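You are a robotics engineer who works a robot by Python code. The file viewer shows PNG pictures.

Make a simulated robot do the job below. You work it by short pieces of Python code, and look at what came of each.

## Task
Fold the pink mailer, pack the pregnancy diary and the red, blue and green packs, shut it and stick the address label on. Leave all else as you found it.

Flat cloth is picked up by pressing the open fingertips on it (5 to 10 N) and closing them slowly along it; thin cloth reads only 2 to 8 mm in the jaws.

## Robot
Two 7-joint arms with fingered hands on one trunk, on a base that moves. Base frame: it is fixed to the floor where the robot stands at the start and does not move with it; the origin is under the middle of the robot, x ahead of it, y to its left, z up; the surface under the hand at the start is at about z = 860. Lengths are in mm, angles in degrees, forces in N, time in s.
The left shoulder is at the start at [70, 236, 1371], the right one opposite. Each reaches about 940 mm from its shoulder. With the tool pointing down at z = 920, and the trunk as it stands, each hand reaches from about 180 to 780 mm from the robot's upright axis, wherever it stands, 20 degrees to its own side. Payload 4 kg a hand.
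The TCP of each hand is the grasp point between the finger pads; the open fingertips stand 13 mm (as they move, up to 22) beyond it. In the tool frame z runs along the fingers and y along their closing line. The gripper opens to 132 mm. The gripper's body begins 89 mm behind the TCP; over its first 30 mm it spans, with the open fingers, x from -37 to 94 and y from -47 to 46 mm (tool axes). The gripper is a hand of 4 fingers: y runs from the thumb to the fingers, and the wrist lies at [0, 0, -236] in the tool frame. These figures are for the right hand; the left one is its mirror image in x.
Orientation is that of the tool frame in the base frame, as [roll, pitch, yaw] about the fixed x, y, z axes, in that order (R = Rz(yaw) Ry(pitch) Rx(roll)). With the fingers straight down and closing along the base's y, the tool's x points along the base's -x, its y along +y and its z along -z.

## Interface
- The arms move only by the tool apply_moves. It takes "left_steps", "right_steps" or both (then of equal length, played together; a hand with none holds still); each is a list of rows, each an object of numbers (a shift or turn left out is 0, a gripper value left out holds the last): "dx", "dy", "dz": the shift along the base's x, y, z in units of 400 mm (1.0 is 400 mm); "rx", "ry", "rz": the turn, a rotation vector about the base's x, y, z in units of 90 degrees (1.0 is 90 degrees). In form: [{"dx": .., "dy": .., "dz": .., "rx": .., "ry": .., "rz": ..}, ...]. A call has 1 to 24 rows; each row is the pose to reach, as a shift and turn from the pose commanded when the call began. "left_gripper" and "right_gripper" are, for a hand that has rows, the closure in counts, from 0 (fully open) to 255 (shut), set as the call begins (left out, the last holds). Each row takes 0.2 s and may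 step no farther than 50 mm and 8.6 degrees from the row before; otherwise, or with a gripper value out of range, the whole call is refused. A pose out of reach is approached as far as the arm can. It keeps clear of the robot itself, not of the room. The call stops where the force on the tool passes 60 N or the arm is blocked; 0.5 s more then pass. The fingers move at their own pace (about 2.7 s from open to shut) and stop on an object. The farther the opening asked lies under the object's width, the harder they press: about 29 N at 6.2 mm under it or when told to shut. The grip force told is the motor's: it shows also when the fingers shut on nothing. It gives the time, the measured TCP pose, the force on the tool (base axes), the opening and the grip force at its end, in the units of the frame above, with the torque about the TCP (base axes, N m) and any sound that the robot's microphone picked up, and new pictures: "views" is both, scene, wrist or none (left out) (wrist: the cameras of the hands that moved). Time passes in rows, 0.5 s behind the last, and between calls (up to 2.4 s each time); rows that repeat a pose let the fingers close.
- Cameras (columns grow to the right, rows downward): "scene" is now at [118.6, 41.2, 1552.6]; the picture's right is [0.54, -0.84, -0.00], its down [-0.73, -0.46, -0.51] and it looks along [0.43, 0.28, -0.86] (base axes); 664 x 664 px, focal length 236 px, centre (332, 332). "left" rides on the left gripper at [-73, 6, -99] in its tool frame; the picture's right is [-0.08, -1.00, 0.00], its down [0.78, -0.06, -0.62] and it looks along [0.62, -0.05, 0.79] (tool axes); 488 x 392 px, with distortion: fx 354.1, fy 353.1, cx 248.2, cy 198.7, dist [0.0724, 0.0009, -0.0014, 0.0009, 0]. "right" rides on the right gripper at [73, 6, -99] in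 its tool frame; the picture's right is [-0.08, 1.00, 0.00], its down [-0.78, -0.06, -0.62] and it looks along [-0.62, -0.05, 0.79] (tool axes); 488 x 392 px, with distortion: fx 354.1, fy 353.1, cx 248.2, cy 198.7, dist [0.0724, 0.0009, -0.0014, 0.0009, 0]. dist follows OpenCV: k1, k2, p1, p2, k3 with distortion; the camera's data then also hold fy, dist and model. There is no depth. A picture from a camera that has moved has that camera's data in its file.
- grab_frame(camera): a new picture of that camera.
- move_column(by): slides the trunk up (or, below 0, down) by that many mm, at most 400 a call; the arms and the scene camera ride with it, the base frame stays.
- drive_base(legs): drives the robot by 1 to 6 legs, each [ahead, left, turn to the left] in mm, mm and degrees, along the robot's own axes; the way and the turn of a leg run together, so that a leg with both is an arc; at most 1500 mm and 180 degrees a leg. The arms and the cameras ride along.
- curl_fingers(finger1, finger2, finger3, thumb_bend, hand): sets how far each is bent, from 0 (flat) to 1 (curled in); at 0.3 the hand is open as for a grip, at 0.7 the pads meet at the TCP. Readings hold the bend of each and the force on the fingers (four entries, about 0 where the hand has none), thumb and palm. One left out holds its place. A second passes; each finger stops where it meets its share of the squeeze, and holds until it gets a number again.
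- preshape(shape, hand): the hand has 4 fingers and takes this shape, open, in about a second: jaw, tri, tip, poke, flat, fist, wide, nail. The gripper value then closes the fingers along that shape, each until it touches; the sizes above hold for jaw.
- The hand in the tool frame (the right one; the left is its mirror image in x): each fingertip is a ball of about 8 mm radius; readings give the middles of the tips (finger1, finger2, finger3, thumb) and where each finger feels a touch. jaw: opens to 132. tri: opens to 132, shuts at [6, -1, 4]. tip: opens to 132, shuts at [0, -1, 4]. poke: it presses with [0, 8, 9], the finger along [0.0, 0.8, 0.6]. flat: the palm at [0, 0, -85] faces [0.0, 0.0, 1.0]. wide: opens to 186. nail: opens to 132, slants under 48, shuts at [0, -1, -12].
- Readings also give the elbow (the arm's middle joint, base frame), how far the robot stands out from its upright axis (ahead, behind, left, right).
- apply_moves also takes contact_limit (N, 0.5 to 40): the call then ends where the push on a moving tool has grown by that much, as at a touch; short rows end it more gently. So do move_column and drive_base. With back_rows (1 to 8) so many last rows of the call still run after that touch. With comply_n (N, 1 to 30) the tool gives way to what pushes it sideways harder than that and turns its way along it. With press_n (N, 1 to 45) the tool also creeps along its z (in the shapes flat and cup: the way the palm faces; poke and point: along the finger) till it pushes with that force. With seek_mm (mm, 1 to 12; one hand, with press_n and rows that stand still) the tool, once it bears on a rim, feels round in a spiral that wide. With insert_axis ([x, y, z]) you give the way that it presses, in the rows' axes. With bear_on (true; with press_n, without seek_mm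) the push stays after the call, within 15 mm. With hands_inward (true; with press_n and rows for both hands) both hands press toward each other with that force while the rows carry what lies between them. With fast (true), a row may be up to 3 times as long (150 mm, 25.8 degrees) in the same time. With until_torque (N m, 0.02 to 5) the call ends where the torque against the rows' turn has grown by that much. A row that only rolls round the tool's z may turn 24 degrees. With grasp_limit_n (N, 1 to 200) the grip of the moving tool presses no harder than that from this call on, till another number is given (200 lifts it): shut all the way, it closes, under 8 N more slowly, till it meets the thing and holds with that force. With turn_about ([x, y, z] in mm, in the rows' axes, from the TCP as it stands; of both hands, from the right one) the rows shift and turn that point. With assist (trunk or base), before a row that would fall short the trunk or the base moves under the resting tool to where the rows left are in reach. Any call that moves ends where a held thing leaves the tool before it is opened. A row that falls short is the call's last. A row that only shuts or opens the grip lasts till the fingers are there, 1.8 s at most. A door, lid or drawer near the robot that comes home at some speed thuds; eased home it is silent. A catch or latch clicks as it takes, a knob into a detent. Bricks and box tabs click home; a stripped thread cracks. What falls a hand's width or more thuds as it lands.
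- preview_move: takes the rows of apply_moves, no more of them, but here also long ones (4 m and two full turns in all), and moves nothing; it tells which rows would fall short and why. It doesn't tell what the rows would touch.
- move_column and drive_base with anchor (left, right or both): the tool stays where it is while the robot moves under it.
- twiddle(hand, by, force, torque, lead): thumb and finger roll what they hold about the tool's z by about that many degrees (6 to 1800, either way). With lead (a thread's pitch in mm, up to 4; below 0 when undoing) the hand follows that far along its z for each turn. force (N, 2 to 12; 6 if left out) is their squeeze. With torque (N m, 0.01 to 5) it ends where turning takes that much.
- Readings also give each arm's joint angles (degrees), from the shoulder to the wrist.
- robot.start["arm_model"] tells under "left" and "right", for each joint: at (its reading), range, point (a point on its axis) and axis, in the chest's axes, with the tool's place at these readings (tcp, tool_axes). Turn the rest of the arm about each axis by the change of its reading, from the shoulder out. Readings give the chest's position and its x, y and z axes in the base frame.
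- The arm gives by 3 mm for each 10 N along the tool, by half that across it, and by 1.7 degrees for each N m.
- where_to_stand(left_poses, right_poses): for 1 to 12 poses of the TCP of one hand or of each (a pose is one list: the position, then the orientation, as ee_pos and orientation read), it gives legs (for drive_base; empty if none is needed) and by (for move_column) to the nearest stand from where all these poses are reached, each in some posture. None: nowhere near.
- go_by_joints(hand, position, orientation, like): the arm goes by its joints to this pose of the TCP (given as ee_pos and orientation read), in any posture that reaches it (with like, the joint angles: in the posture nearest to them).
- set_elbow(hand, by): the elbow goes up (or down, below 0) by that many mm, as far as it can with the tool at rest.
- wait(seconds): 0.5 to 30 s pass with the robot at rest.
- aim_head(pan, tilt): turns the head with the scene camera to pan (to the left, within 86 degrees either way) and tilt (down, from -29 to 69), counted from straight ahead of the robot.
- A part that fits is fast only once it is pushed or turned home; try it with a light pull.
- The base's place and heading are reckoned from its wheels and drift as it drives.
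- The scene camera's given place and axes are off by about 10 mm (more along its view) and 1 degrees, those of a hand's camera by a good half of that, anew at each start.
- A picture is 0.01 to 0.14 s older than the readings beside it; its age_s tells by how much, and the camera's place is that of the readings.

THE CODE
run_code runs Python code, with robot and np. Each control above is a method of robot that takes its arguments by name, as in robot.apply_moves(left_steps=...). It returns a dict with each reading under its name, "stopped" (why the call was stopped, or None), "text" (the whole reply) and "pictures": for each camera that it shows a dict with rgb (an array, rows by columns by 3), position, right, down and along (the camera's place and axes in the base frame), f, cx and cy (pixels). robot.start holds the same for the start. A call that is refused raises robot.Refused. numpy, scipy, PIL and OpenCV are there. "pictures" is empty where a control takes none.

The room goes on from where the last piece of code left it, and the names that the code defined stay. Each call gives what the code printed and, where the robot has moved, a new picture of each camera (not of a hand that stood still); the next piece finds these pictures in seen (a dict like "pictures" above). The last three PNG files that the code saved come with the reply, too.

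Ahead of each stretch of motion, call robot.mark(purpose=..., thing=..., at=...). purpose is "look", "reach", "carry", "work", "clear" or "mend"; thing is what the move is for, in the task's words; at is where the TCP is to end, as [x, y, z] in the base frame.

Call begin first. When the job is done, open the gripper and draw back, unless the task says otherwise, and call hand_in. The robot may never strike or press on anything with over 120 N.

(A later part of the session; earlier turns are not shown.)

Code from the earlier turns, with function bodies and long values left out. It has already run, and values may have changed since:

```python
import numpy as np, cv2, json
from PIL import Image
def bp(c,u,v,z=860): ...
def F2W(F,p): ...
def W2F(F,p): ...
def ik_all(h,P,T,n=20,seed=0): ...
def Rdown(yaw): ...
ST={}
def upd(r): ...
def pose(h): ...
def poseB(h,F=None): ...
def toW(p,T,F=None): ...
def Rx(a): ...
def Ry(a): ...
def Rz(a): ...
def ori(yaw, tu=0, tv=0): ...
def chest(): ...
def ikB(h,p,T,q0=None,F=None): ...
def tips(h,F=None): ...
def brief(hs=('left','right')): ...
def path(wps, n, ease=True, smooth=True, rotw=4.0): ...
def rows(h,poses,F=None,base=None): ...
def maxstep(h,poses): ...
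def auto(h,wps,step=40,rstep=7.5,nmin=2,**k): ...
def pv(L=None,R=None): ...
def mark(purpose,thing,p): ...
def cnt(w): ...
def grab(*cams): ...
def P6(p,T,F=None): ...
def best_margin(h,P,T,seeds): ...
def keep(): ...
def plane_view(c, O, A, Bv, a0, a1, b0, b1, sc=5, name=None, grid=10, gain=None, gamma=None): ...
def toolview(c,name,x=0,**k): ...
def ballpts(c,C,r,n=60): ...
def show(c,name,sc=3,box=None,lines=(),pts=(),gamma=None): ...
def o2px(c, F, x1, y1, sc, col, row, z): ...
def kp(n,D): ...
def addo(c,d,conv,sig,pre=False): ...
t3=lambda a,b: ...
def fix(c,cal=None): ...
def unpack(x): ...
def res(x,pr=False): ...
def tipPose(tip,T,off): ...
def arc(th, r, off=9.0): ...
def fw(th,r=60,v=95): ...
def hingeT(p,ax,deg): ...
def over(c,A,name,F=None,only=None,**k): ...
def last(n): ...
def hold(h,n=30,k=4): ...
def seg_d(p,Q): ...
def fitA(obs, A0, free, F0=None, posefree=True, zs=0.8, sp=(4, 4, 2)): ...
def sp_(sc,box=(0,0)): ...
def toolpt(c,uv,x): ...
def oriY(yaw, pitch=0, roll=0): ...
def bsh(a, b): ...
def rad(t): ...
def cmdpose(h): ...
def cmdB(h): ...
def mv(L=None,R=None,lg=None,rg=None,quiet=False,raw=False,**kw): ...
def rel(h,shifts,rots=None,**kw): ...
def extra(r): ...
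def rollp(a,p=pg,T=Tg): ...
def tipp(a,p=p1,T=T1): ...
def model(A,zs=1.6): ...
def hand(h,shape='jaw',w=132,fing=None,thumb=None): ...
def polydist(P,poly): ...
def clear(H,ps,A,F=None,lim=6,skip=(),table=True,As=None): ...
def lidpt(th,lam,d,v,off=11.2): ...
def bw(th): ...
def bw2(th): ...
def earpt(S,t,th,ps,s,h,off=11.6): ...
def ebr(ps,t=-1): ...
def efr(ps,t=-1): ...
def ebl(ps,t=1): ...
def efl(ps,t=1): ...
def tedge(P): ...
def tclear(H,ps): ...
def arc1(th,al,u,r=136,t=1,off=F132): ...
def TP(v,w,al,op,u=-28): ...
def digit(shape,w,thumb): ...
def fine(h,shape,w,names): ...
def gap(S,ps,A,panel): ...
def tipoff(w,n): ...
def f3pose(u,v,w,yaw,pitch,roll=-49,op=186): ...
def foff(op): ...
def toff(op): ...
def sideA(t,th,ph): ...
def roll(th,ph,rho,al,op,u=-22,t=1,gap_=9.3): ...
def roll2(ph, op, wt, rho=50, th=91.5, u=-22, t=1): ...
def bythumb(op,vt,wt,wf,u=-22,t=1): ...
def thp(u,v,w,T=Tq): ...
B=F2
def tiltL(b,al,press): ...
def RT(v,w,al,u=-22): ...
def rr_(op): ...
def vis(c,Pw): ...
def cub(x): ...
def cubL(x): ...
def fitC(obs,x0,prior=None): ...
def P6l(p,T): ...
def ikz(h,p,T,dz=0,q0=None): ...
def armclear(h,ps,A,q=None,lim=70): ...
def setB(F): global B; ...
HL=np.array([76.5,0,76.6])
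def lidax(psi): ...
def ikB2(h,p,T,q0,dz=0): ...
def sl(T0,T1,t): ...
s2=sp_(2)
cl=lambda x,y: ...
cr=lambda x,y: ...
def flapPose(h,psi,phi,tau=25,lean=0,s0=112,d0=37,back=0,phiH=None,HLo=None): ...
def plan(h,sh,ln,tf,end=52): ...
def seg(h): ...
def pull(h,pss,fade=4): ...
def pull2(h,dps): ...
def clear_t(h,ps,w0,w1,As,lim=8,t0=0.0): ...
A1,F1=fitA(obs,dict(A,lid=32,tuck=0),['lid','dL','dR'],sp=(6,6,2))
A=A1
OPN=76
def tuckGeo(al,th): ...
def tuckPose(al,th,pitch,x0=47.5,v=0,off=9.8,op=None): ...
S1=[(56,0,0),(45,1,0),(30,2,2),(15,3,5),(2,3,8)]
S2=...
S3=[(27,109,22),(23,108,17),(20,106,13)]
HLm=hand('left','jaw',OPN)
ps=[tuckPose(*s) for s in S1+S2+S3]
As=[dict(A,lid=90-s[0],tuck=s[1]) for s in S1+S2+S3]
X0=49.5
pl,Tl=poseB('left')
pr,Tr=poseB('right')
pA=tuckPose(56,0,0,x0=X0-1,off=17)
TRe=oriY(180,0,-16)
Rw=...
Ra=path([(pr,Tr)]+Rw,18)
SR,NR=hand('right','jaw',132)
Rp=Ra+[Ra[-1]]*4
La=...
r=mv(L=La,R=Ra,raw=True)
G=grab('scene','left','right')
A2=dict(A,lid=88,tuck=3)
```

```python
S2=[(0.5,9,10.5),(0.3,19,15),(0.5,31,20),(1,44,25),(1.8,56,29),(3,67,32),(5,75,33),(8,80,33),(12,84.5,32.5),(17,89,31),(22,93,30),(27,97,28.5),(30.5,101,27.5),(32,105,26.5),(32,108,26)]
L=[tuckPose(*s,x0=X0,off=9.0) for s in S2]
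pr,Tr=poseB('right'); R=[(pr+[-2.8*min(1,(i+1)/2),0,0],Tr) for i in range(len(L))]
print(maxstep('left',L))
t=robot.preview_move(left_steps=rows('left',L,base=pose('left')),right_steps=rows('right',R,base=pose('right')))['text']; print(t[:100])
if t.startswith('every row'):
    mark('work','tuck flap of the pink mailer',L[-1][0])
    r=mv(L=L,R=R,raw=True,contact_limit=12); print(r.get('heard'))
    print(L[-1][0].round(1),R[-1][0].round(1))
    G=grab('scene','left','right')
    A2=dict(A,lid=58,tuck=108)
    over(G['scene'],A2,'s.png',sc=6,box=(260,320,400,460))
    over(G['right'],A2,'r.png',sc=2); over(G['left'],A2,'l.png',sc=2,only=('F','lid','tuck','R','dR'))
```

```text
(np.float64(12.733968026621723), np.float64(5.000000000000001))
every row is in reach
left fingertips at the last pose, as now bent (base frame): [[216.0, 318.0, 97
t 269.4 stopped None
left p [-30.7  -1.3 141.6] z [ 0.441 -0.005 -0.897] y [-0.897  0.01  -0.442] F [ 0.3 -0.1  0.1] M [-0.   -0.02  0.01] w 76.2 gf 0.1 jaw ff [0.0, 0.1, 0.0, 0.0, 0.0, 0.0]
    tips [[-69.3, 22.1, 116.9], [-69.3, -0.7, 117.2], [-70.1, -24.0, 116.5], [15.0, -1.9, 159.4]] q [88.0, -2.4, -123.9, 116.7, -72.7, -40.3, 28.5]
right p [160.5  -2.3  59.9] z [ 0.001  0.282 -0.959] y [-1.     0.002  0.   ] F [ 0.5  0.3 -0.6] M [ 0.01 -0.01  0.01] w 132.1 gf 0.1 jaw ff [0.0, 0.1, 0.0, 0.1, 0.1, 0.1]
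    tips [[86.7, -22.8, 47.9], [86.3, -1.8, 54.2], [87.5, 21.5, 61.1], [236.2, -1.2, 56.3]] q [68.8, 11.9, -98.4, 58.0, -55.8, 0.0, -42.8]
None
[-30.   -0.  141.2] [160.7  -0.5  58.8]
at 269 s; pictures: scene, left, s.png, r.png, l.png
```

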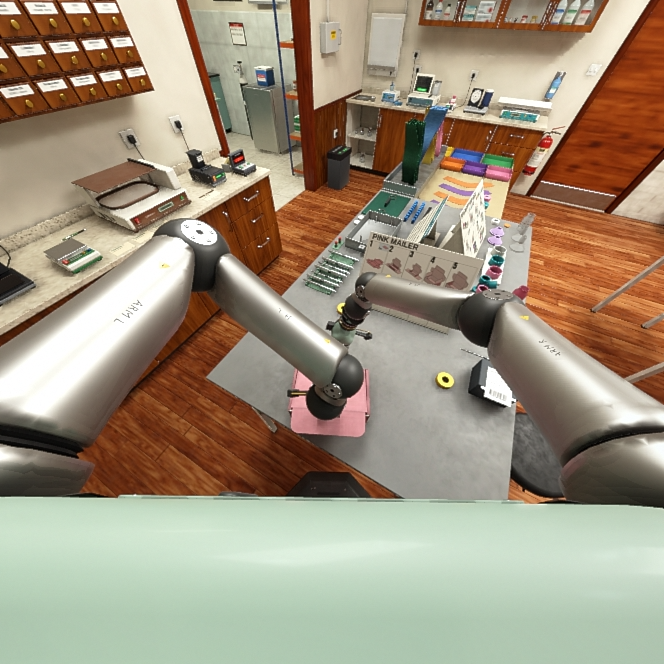

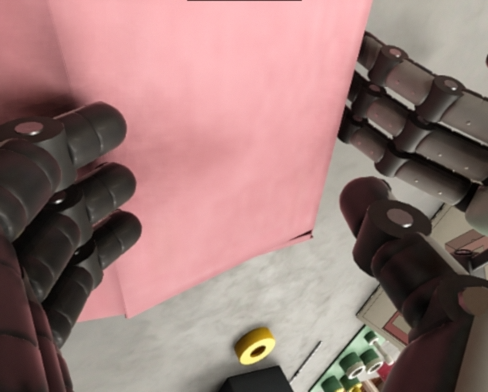

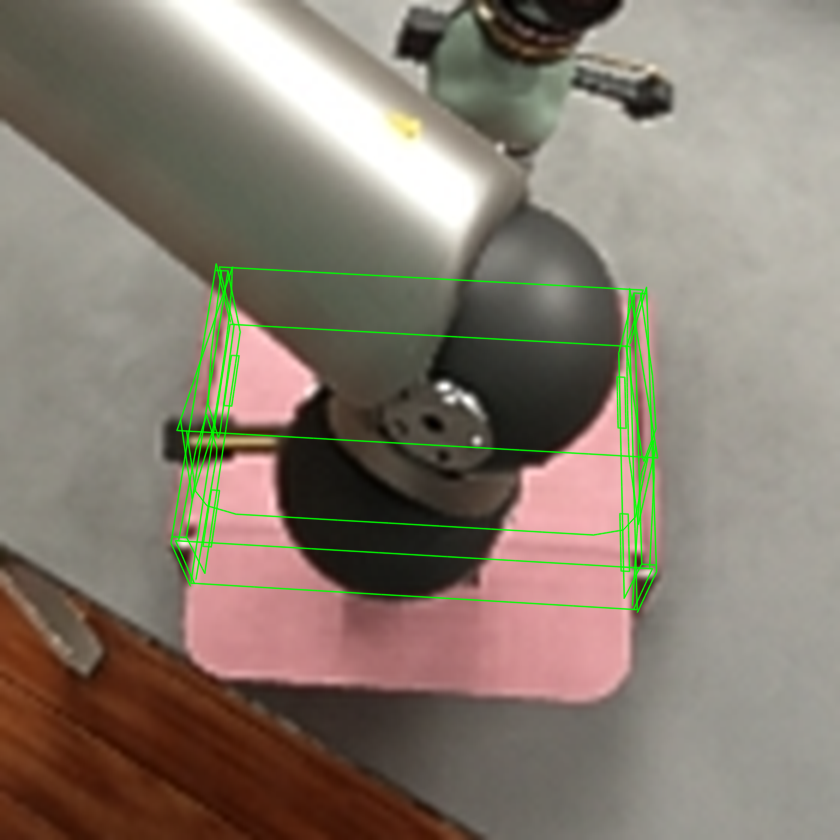

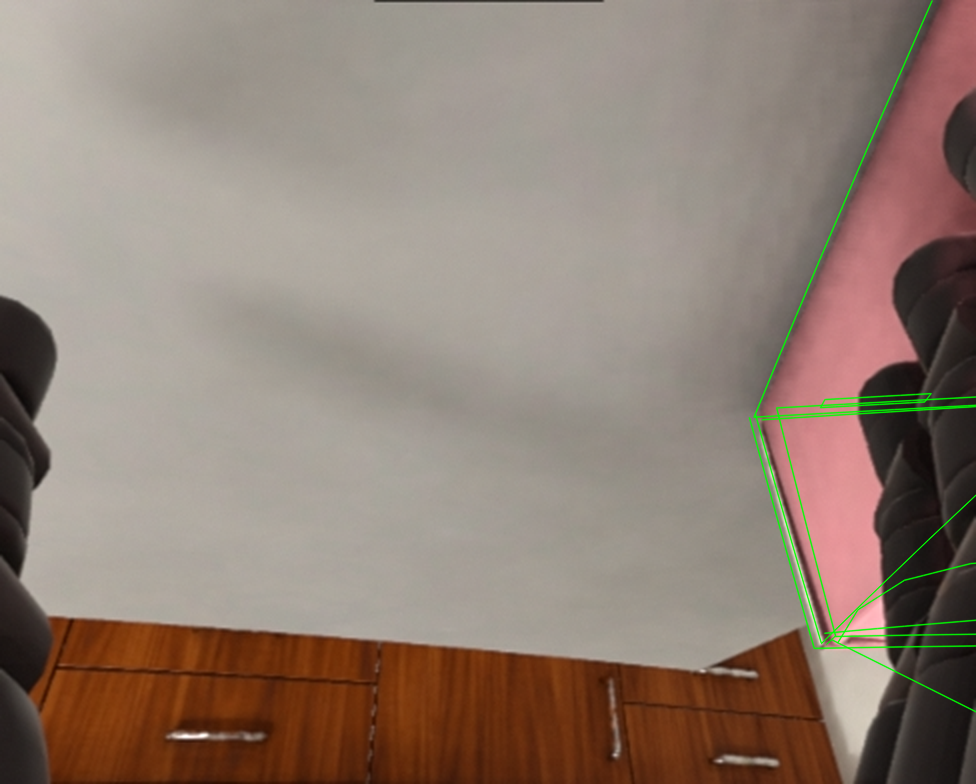

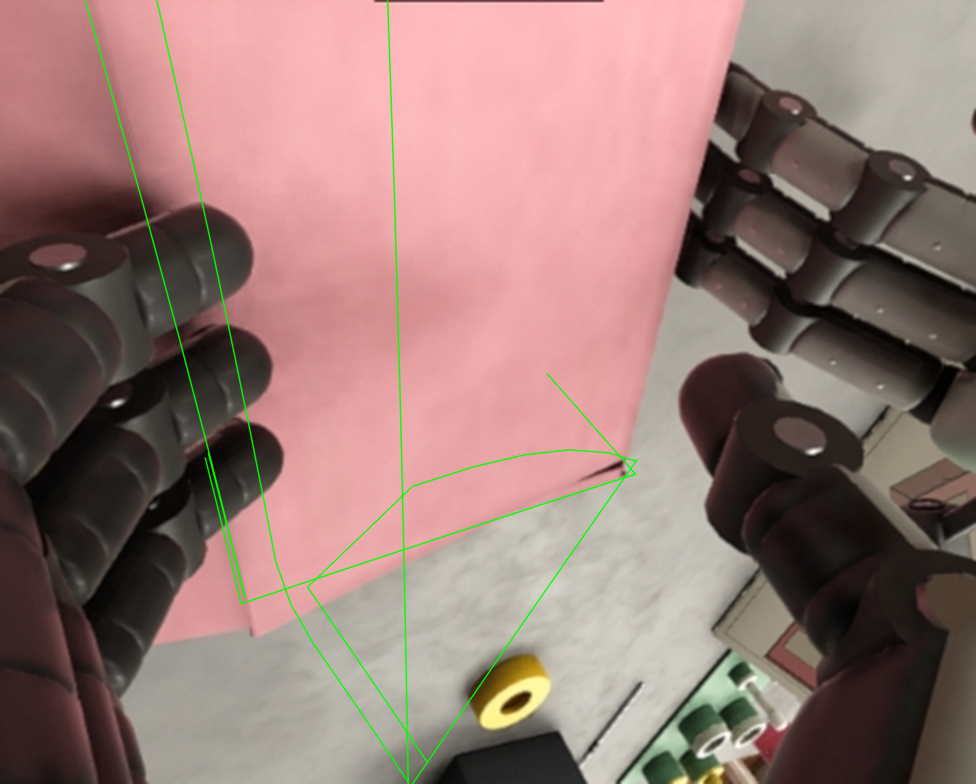

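```python
print(r['text'][:1800])
s6=sp_(6,(260,320))
obs=[(G['left'],'lid',2,s2(253,635),0.),(G['left'],'lid',(2,3),s2(450,545),0.),(G['left'],'lid',(1,2),s2(105,60),0.),(G['left'],'lid',(1,2),s2(135,180),0.),(G['left'],'tuck',(6,7),s2(170,641),0.),
     (G['left'],'lid',(0,3),s2(700,170),0.),(G['left'],'lid',(0,3),s2(640,430),0.),
     (G['scene'],'tuck',(3,4),s6(300,685),0.),(G['scene'],'tuck',(3,4),s6(520,699),0.),(G['scene'],'lid',(1,2),s6(250,529),0.),(G['scene'],'lid',(1,2),s6(570,552),0.)]
A1,F1=fitA(obs[:5]+obs[7:],dict(A,lid=85,tuck=20),['lid','tuck'],sp=(1.5,1,0.5))
over(G['left'],A1,'l.png',F=F1,sc=2,only=('F','lid','tuck','R','dR'))
show(G['scene'],'s.png',sc=8,box=(275,355,385,450))
```

```text
t: 269.4
left_ee_pos: [261.1, 325.0, 1002.6]
left_orientation: [-153.8, 0.0, -51.9]
left_ft_force: [0.3, 0.1, 0.1]
left_moment: [0.01, -0.02, 0.01]
left_grip_width: 76.2
left_grip_force: 0.1
left_shape: jaw
left_bend: [0.47, 0.47, 0.47, 0.47]
left_finger forces: [0.0, 0.1, 0.0, 0.0, 0.0, 0.0]
left_fingertips: [[-23.0, 45.7, 5.0], [-0.2, 45.4, 4.8], [23.1, 46.2, 5.2], [0.1, -48.9, 4.2]]
left_joint angles: [88.0, -2.4, -123.9, 116.7, -72.7, -40.3, 28.5]
left_elbow: [143.0, 483.6, 1432.0]
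right_ee_pos: [410.9, 443.9, 920.9]
right_orientation: [180.0, 16.4, -51.4]
right_ft_force: [0.2, 0.5, -0.6]
right_moment: [0.01, 0.0, 0.01]
right_grip_width: 132.1
right_grip_force: 0.1
right_shape: jaw
right_bend: [0.3, 0.3, 0.3, 0.28]
right_finger forces: [0.0, 0.1, 0.0, 0.1, 0.1, 0.1]
right_fingertips: [[23.3, 73.8, 5.7], [1.3, 74.2, 5.6], [-23.0, 73.1, 5.5], [-0.2, -75.7, 3.8]]
right_joint angles: [68.8, 11.9, -98.4, 58.0, -55.8, 0.0, -42.8]
right_elbow: [434.0, 112.7, 1334.9]
left joints allow a turn about the tool's z of: [170.0, -150.0]
right joints allow a turn about the tool's z of: [290.0, -160.0]
trunk travel left (down, up): [-940.0, 0.0]
robot x, y, heading: [-38.8, 60.6, 41.3]
stands out: [678.0, 288.0, 302.0, 354.0]
chest position: [-35.9, 65.0, 1463.9]
chest axes: [[0.7508, 0.6605, -0.0039], [-0.6605, 0.7508, 0.0004], [0.0032, 0.0023, 1.0]]
head pan, tilt: [0.1, 55.1]
pose [-4.7  0.  -0.2] {'lid': np.float64(83.1), 'tuck': np.float64(18.7)} res [ 0.1 -0.  -0.  -0.2  0.9 -0.  -0.3 -0.4 -0.6  0.5]
at 269 s; pictures: l.png, s.png
```

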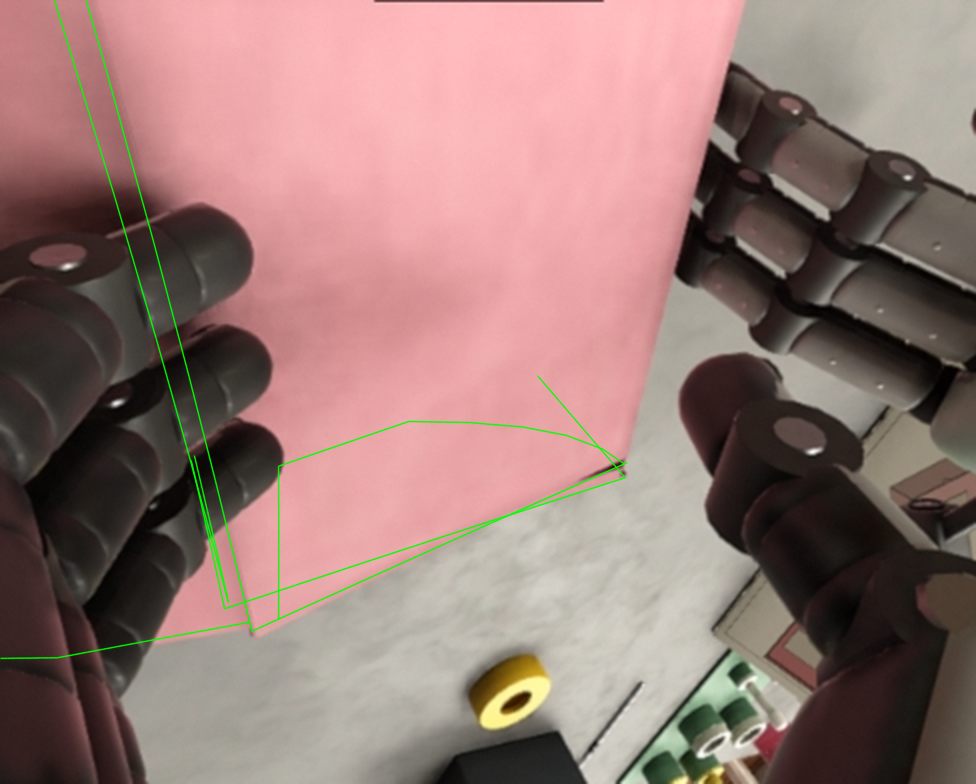

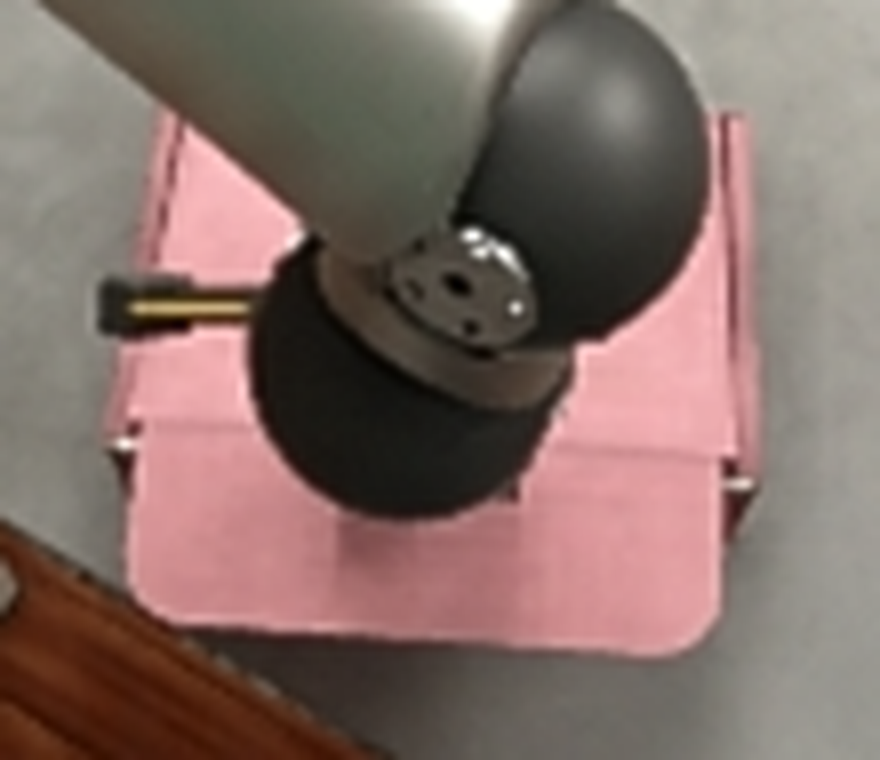

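```python
c=fix(G['left'])
ls=[F2W(F1,model(dict(A1,tuck=t),0.)['tuck'][[7,6,5,4,3]]) for t in(10,25,40)]
a=show(c,None,sc=7,box=(20,270,160,350),gamma=1.6); b=show(c,None,sc=7,box=(20,270,160,350),lines=ls)
Image.fromarray(np.vstack([a,b])).save('a.png')
c=fix(G['scene'])
ls=[F2W(F1,model(dict(A1,tuck=t),0.)['tuck']) for t in(10,25,40)]
show(c,'s.png',sc=10,box=(275,395,385,450),lines=ls)
print(np.array(G['left']['rgb'])[10:60:10,[5,15,25,45,70,120]].mean(2).round())
```

```text
[[150. 150. 149. 149. 183. 201.]
 [151. 150. 147. 145. 179. 201.]
 [150. 150. 148. 137. 172. 198.]
 [147. 147. 145. 137. 163. 193.]
 [148. 147. 143. 132. 160. 194.]]
at 269 s; pictures: a.png, s.png
```

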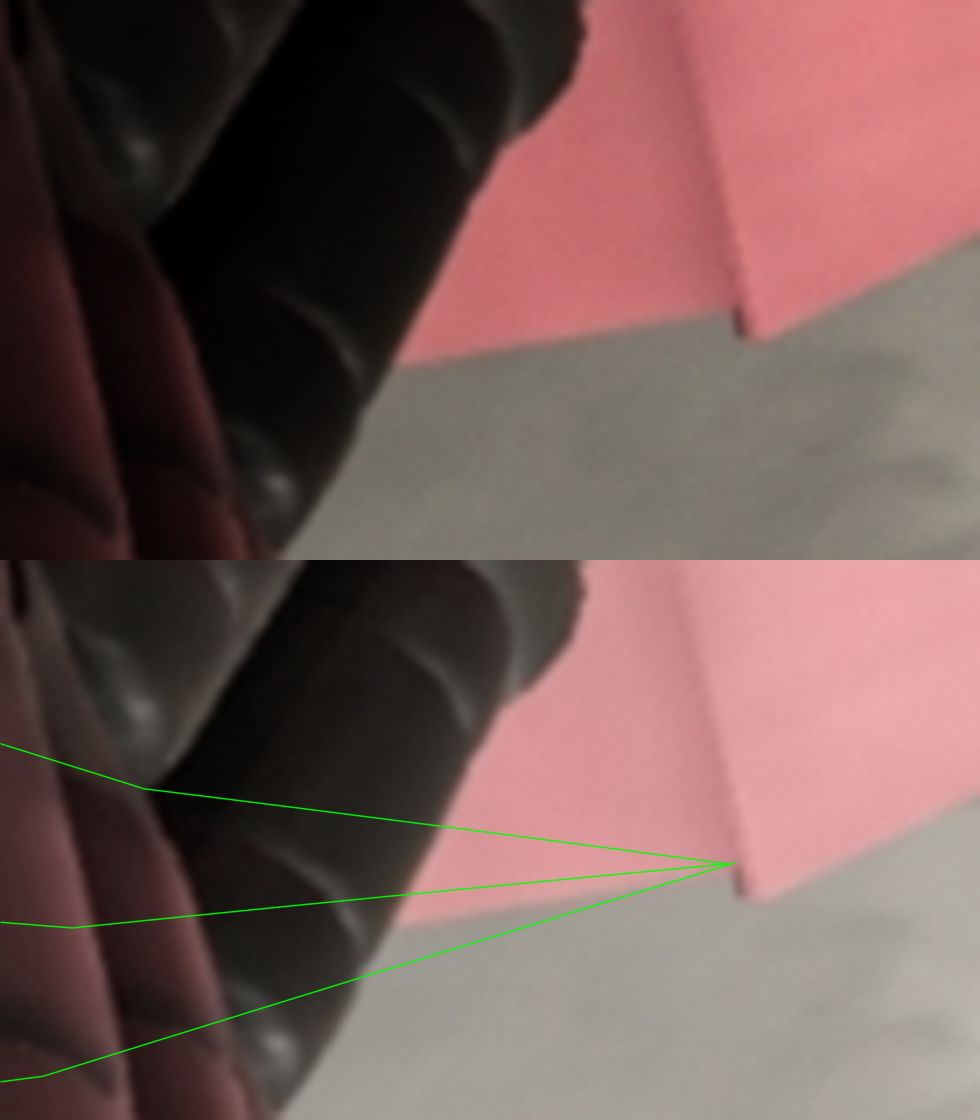

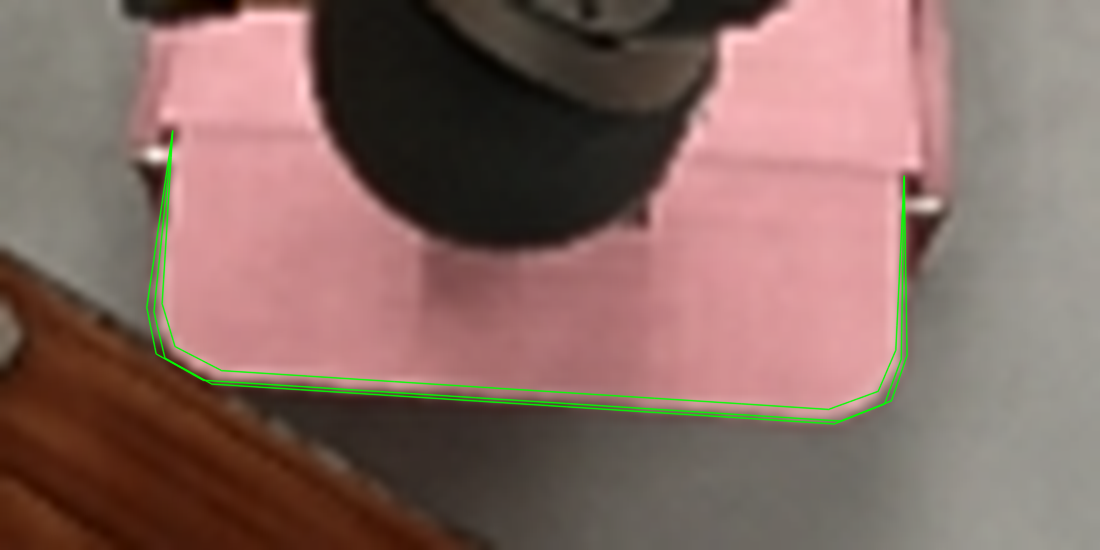

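```python
setB(F1); A=dict(A1,tuck=21)
KF=digit('jaw',132,False); KT=digit('jaw',34,True); print(KF.round(1),KT.round(1))
HA=hand('left','jaw',132,fing=KF,thumb=KT); FO=np.array([0,KF[3,0],KF[3,1]]); TO=np.array([0,-KT[3,0],KT[3,1]])
def edgePose(al,th,pitch,up=11,bias=2.5):
    H,t,o=tuckGeo(al,th); Tt=H+67*t+1.5*o; g=np.radians(pitch-5)
    C=Tt-8.5*np.array([np.cos(g),0,np.sin(g)])+up*np.array([np.sin(g),0,-np.cos(g)])+[bias,0,0]
    return tipPose(C,oriY(180,-pitch,0),FO)
SB=[(7,21,24),(8,33,25),(12,45,27),(19,57,30),(26,70,32),(31,82,33),(34,94,32),(35.5,103,30),(35.5,108,29)]
def rep(p,T,al,th):
    H,t,o=tuckGeo(al,th); th_=p+T@TO; s,n=lidax(90-al)
    print(al,th,'tcp',p.round().tolist(),'ball',(p+T@FO).round(1)[[0,2]],'tip',(H+67*t+1.8*o).round(1)[[0,2]],'thumb s %.0f gap %.0f'%((th_-HL)@s,-(th_-HL)@n-11.8))
ps=[edgePose(*s,bias=0) for s in SB]
for s,(p,T) in zip(SB,ps): rep(p,T,*s[:2])
clear(HA,ps,A,lim=6,As=[dict(A,lid=90-s[0],tuck=s[1]) for s in SB])
clear(HA,[poseB('left')],A,lim=12)
pv(L=ps); brief()
```

```text
[[ 30. -90.]
 [ 61. -46.]
 [ 72. -17.]
 [ 74.   5.]] [[ 28.  -89. ]
 [ 48.2 -43.3]
 [ 37.5 -14.7]
 [ 26.    4. ]]
7 21 tcp [-76.0, -0.0, 102.0] ball [-141.7   66.9] tip [-137.3   80.4] thumb s 130 gap 4
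8 33 tcp [-72.0, -0.0, 93.0] ball [-137.1   57.2] tip [-133.    70.7] thumb s 125 gap -5
12 45 tcp [-67.0, -0.0, 97.0] ball [-130.5   59.1] tip [-126.9   72.7] thumb s 122 gap -8
19 57 tcp [-60.0, -0.0, 113.0] ball [-121.6   71.6] tip [-118.8   85.4] thumb s 121 gap -5
26 70 tcp [-50.0, -0.0, 126.0] ball [-109.7   83. ] tip [-107.3   96.9] thumb s 118 gap -2
31 82 tcp [-38.0, -0.0, 133.0] ball [-97.3  88.8] tip [-95.2 102.7] thumb s 112 gap -1
34 94 tcp [-25.0, -0.0, 133.0] ball [-84.8  89.3] tip [-82.5 103.1] thumb s 101 gap 0
35.5 103 tcp [-14.0, -0.0, 130.0] ball [-75.3  88.5] tip [-72.5 102.2] thumb s 90 gap 1
35.5 108 tcp [-8.0, -0.0, 127.0] ball [-70.1  86.5] tip [-67.1 100.1] thumb s 83 gap 2
0 [-76.0, -0.0, 102.0] ['lid:thtip 4', 'tuck:f1d -1']
1 [-72.0, -0.0, 93.0] ['lid:thtip -5', 'tuck:f1d -1']
2 [-67.0, -0.0, 97.0] ['lid:thtip -8', 'tuck:f1d -1']
3 [-60.0, -0.0, 113.0] ['lid:thtip -5', 'tuck:f1d -1']
4 [-50.0, -0.0, 126.0] ['lid:thtip -2', 'tuck:f1d -1']
5 [-38.0, -0.0, 133.0] ['lid:thtip -0', 'tuck:f1d -1']
6 [-25.0, -0.0, 133.0] ['lid:thtip 0', 'tuck:f1d -1']
7 [-14.0, -0.0, 130.0] ['F:f1tip 4', 'lid:thtip 1', 'tuck:f1d -0']
8 [-8.0, -0.0, 127.0] ['F:f3tip 4', 'lid:thtip 2', 'tuck:f1d -0']
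0 [-26.0, -1.0, 142.0] ['lid:f1tip 11', 'tuck:f1tip 4']
every row is in reach
left fingertips at the last pose, as now bent (base frame): [[230.0, 331.0, 962.0], [245.0, 313.0, 962.0], [259.0, 296.0, 962.0], [308.0, 365.0, 1008.0]]
t 269.4 stopped None
left p [-26.   -1.4 141.6] z [ 0.441 -0.004 -0.897] y [-0.897  0.007 -0.442] F [ 0.3 -0.1  0.1] M [-0.   -0.02  0.01] w 76.2 gf 0.1 jaw ff [0.0, 0.1, 0.0, 0.0, 0.0, 0.0]
    tips [[-64.6, 21.9, 116.9], [-64.6, -0.9, 117.2], [-65.4, -24.2, 116.5], [19.7, -1.9, 159.4]] q [88.0, -2.4, -123.9, 116.7, -72.7, -40.3, 28.5]
right p [165.2  -1.8  59.9] z [-0.     0.282 -0.959] y [-1.    -0.001  0.   ] F [ 0.5  0.3 -0.6] M [ 0.01 -0.01  0.01] w 132.1 gf 0.1 jaw ff [0.0, 0.1, 0.0, 0.1, 0.1, 0.1]
    tips [[91.4, -22.6, 47.9], [91.0, -1.5, 54.2], [92.1, 21.8, 61.1], [240.9, -0.5, 56.3]] q [68.8, 11.9, -98.4, 58.0, -55.8, 0.0, -42.8]
at 269 s; pictures: scene
```

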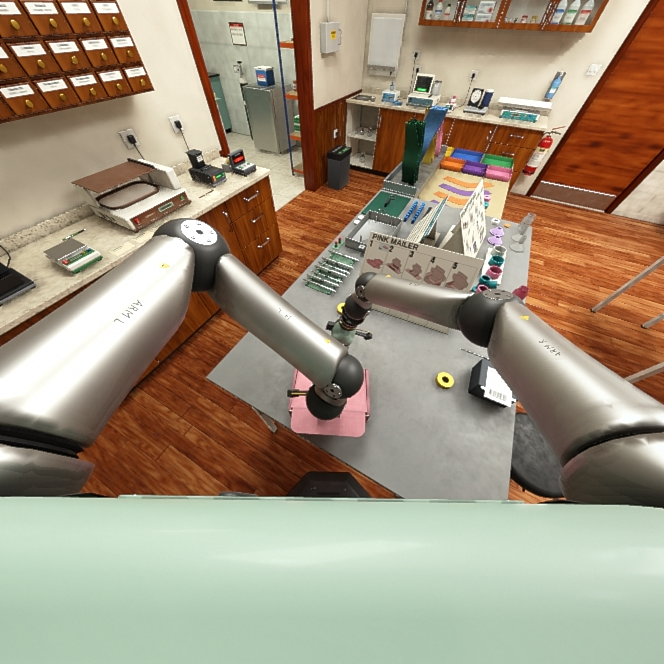

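```python
a=over(G['right'],A,None,sc=4,box=(360,0,488,340),only=('B','L','base'),gamma=0.8); b=show(G['right'],None,sc=4,box=(360,0,488,340),gamma=0.6)
Image.fromarray(np.hstack([a,b])).save('a.png')
c=fix(G['left']); S,N=hand('right','jaw',132); p,T=poseB('right')
ls=[F2W(B,np.array([[78.3,-110,76.6],[78.3,110,76.6]]))]
for x in(23,0,-23): ls.append(F2W(B,p+np.array([[x,k[0],k[1]] for k in KF])@T.T))
show(c,'b.png',sc=6,box=(320,10,488,220),lines=ls,gamma=0.7)
cr_=fix(G['right'])
for uv in((757,418),(937,0),(850,205)): print(W2F(B,bp(cr_,*s2(*uv),862)).round(1))
```

```text
[ 79.2 122.5   1. ]
[ 79.9 -10.9   1. ]
[79.  33.5  1. ]
at 269 s; pictures: a.png, b.png
```

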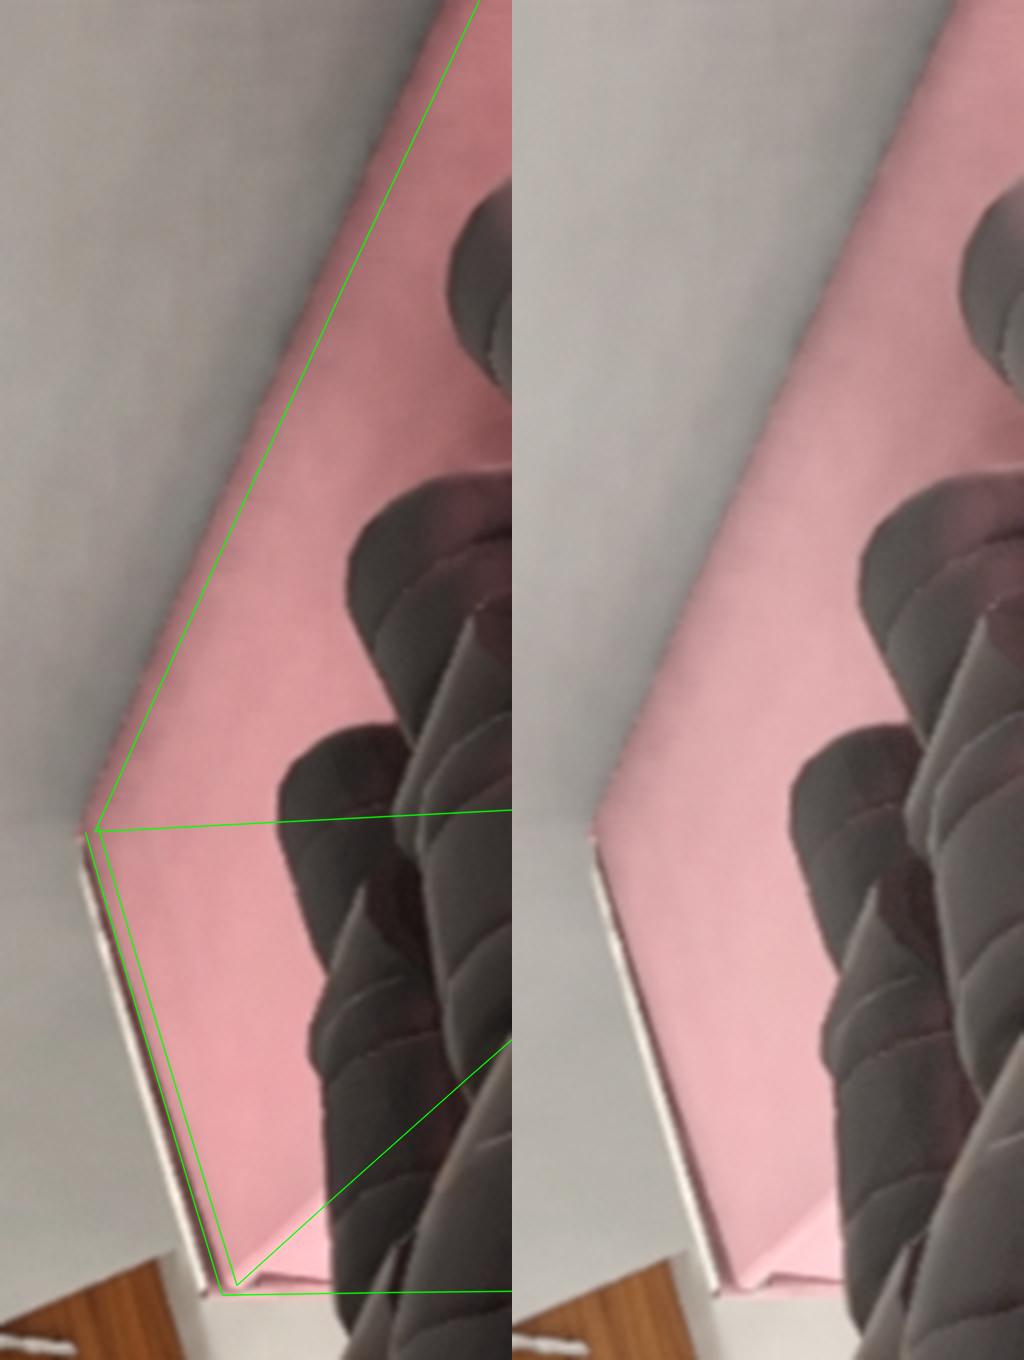

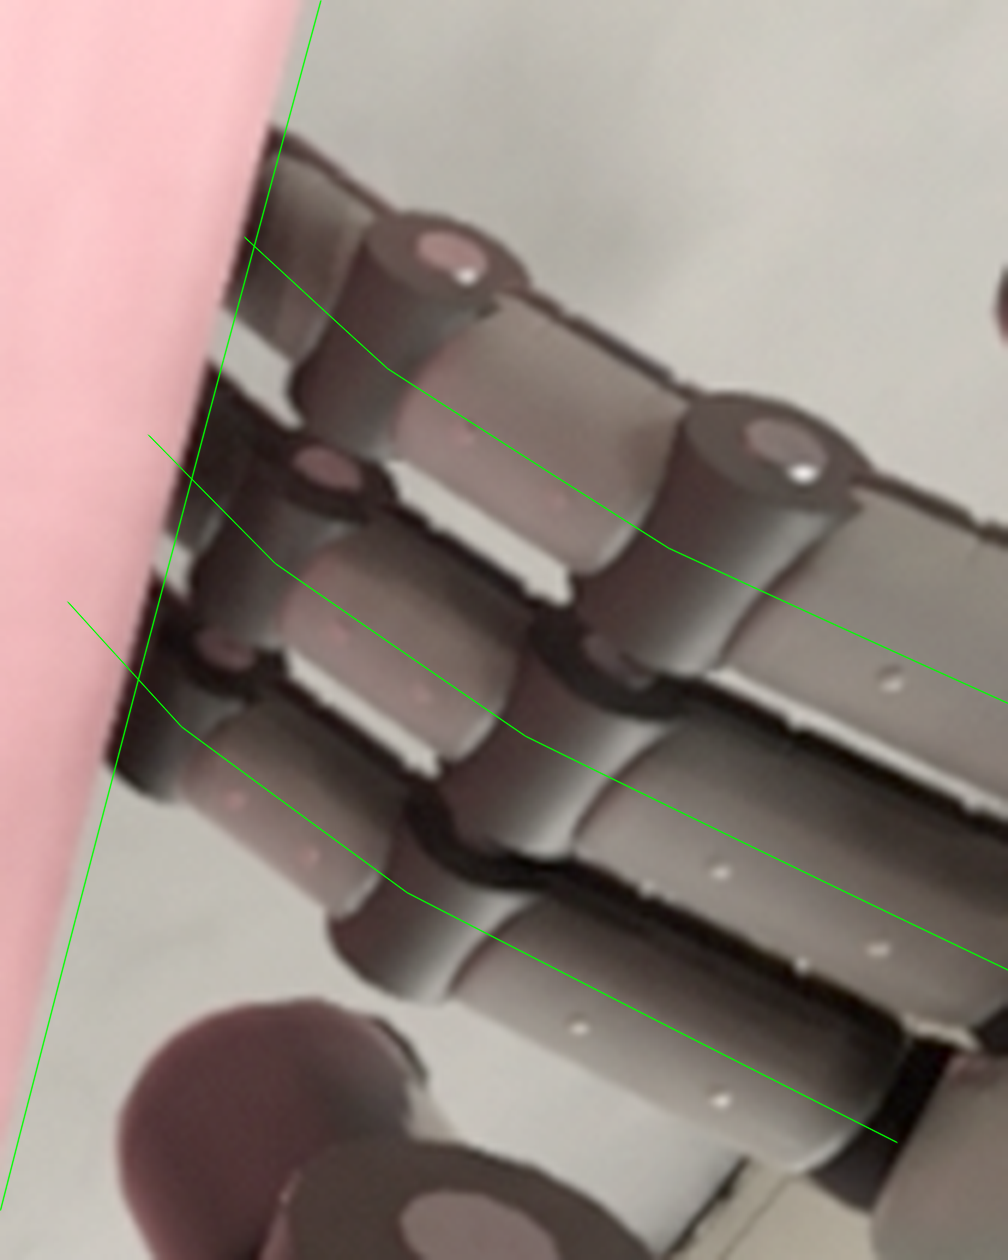

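```python
KT=digit('jaw',56,True); HA=hand('left','jaw',132,fing=KF,thumb=KT); TO=np.array([0,-KT[3,0],KT[3,1]])
SB=[(7,21,23),(10,32,25),(15,44,27),(21,57,28.5),(27,70,29.5),(31.5,82,29.5),(34.5,94,28.5),(35.5,103,27),(35.5,108,25.5)]
ps=[edgePose(*s,bias=0) for s in SB]
for s,(p,T) in zip(SB,ps): rep(p,T,*s[:2])
clear(HA,ps,A,lim=5,As=[dict(A,lid=90-s[0],tuck=s[1]) for s in SB])
# approach
pl,Tl=poseB('left')
def ballPose(u,w,pitch): return tipPose([u,0,w],oriY(180,-pitch,0),FO)
Lap=[ballPose(-120,108,25),ballPose(-148,98,24),ballPose(-153,78,23),ballPose(-148,68,23)]
La=path([(pl,Tl)]+Lap,7,ease=False)
clear(HA,La,A,lim=8)
# insertion by tilting about the finger balls
for pi in(25.5,22,18,14,11):
    p,T=ballPose(-72,86.5,pi); th_=p+T@TO-HL; r_=np.hypot(th_[0],th_[2]); al=np.degrees(np.arctan2(th_[2],-th_[0])-np.arcsin(11.8/r_)); print(pi,'alpha',al.round(1),'s',r_.round())
```

```text
7 21 tcp [-76.0, -0.0, 100.0] ball [-141.9   67. ] tip [-137.3   80.4] thumb s 121 gap 8
10 32 tcp [-73.0, -0.0, 101.0] ball [-137.6   65.6] tip [-133.5   79.1] thumb s 119 gap 4
15 44 tcp [-67.0, -0.0, 109.0] ball [-131.    70.7] tip [-127.4   84.4] thumb s 118 gap 3
21 57 tcp [-59.0, -0.0, 118.0] ball [-121.6   78.5] tip [-118.3   92.3] thumb s 115 gap 4
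27 70 tcp [-48.0, -0.0, 127.0] ball [-109.9   86.3] tip [-106.9  100.1] thumb s 110 gap 5
31.5 82 tcp [-36.0, -0.0, 131.0] ball [-97.9  90.4] tip [-95.  104.2] thumb s 103 gap 6
34.5 94 tcp [-23.0, -0.0, 131.0] ball [-85.4  90.8] tip [-82.3 104.5] thumb s 92 gap 7
35.5 103 tcp [-12.0, -0.0, 127.0] ball [-76.   88.7] tip [-72.5 102.2] thumb s 81 gap 8
35.5 108 tcp [-6.0, -0.0, 123.0] ball [-70.9  86.7] tip [-67.1 100.1] thumb s 73 gap 8
0 [-76.0, -0.0, 100.0] ['tuck:f1d -1']
1 [-73.0, -0.0, 101.0] ['lid:thtip 4', 'tuck:f1d -1']
2 [-67.0, -0.0, 109.0] ['lid:thtip 4', 'tuck:f1d -1']
3 [-59.0, -0.0, 118.0] ['lid:thtip 4', 'tuck:f1d -1']
4 [-48.0, -0.0, 127.0] ['lid:thtip 5', 'tuck:f1d -1']
5 [-36.0, -0.0, 131.0] ['tuck:f1d -1']
6 [-23.0, -0.0, 131.0] ['tuck:f1d -1']
7 [-12.0, -0.0, 127.0] ['F:f3tip 4', 'tuck:f1d -0']
8 [-6.0, -0.0, 123.0] ['F:f2tip 4', 'tuck:f1d -0']
0 [-39.0, -1.0, 143.0] []
1 [-52.0, -0.0, 144.0] []
2 [-66.0, -0.0, 142.0] []
3 [-79.0, -0.0, 136.0] []
4 [-84.0, -0.0, 127.0] []
5 [-87.0, -0.0, 113.0] ['tuck:f1tip 7']
6 [-82.0, -0.0, 102.0] ['tuck:f1d 5']
25.5 alpha 40.9 s 76.0
22 alpha 38.6 s 70.0
18 alpha 34.9 s 63.0
14 alpha 29.9 s 56.0
11 alpha 25.1 s 51.0
at 269 s; pictures: none, as the robot has not moved
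```

```python
mark('mend','tuck flap of the pink mailer',ps[0][0])
r=upd(robot.curl_fingers(hand='left',finger1=0.3,finger2=0.3,finger3=0.3,thumb_bend=0.568)); extra(r); brief(['left'])
print(ST['left_fingertips'],ST['left_bend'])
KT=digit('jaw',44,True); HA=hand('left','jaw',132,fing=KF,thumb=KT); TO=np.array([0,-KT[3,0],KT[3,1]]); print(FO,TO)
SB=[(7,21,25),(10,32,27),(15,44,29.5),(21,57,31),(27,70,32),(31.5,82,32),(34.5,94,31),(35.5,103,29.5),(35.5,107.5,28)]
ps=[edgePose(*s,bias=0) for s in SB]
for s,(p,T) in zip(SB,ps): rep(p,T,*s[:2])
```

```text
> left_mean force: [-0.11, 0.0, 0.08]
   > right_mean force: [0.23, -0.03, 0.01]
t 270.7 stopped None
left p [-25.6  -2.3 142. ] z [ 0.442 -0.001 -0.897] y [-0.897  0.003 -0.442] F [0.  0.  0.9] M [ 0.02  0.02 -0.03] w 84.9 gf 0.1 fingers ff [0.1, 0.1, 0.0, 0.1, 0.0, 0.0]
    tips [[-80.6, 20.7, 107.2], [-80.5, -2.7, 105.9], [-80.5, -24.9, 107.1], [4.8, -2.6, 152.8]] q [87.9, -2.5, -123.9, 116.6, -72.6, -40.4, 28.3]
[[-22.8, 64.8, 6.9], [0.6, 65.2, 8.2], [22.8, 64.6, 7.1], [0.2, -32.0, 3.7]] [0.35, 0.35, 0.36, 0.56]
[ 0. 74.  5.] [  0.         -30.75333333   4.        ]
7 21 tcp [-77.0, -0.0, 103.0] ball [-141.5   66.8] tip [-137.3   80.4] thumb s 127 gap 8
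10 32 tcp [-74.0, -0.0, 104.0] ball [-137.2   65.5] tip [-133.5   79.1] thumb s 125 gap 4
15 44 tcp [-68.0, -0.0, 111.0] ball [-130.4   70.6] tip [-127.4   84.4] thumb s 124 gap 3
21 57 tcp [-60.0, -0.0, 121.0] ball [-121.    78.4] tip [-118.3   92.3] thumb s 121 gap 2
27 70 tcp [-49.0, -0.0, 130.0] ball [-109.3   86.2] tip [-106.9  100.1] thumb s 117 gap 3
31.5 82 tcp [-37.0, -0.0, 134.0] ball [-97.3  90.3] tip [-95.  104.2] thumb s 110 gap 3
34.5 94 tcp [-24.0, -0.0, 133.0] ball [-84.8  90.7] tip [-82.3 104.5] thumb s 98 gap 4
35.5 103 tcp [-13.0, -0.0, 129.0] ball [-75.4  88.6] tip [-72.5 102.2] thumb s 87 gap 5
35.5 107.5 tcp [-8.0, -0.0, 126.0] ball [-70.9  86.7] tip [-67.6 100.3] thumb s 80 gap 5
at 271 s; pictures: scene, left
```

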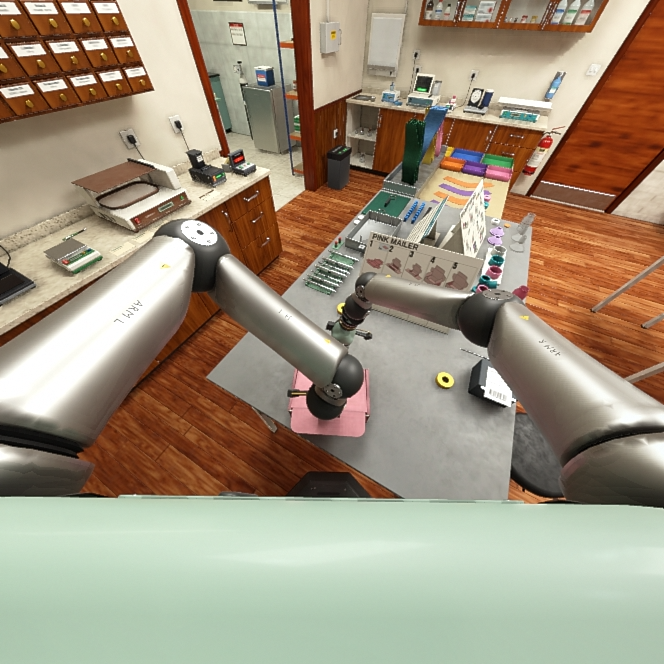

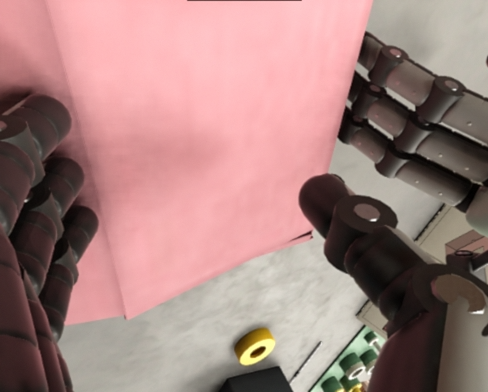

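```python
pl,Tl=poseB('left')
Lap=[ballPose(-120,107,26),ballPose(-148,97,25.5),ballPose(-153,78,25),ballPose(-146.5,67,25)]
La=path([(pl,Tl)]+Lap,8)
print(maxstep('left',La))
mark('mend','tuck flap of the pink mailer',La[-1][0])
r=mv(L=La,raw=True)
print(ST['left_fingertips'],ST['left_bend'])
G=grab('scene','left')
over(G['left'],A,'l.png',sc=2,only=('F','lid','tuck','R','dR'))
show(G['left'],'a.png',sc=4,box=(0,40,200,392),gamma=0.6)
```

```text
(np.float64(16.666759775789153), np.float64(0.36948013209117553))
t 272.8 stopped None
left p [-81.4   0.8 103.6] z [ 0.427 -0.002 -0.904] y [-0.904 -0.004 -0.427] F [-0.2  0.4 -0.7] M [ 0.02 -0.    0.04] w 90.6 gf 0.0 fingers ff [0.0, 0.0, 0.0, 0.0, 0.0, 0.0]
    tips [[-146.0, 23.8, 67.5], [-145.6, 0.5, 67.9], [-145.4, -22.0, 67.7], [-54.2, 1.2, 114.8]] q [82.9, -9.1, -130.2, 117.4, -74.2, -44.6, 39.2]
[[-23.3, 73.8, 5.0], [0.0, 73.3, 4.8], [22.5, 73.3, 5.2], [-0.3, -29.3, 1.5]] [0.3, 0.3, 0.3, 0.57]
at 273 s; pictures: scene, left, l.png, a.png
```

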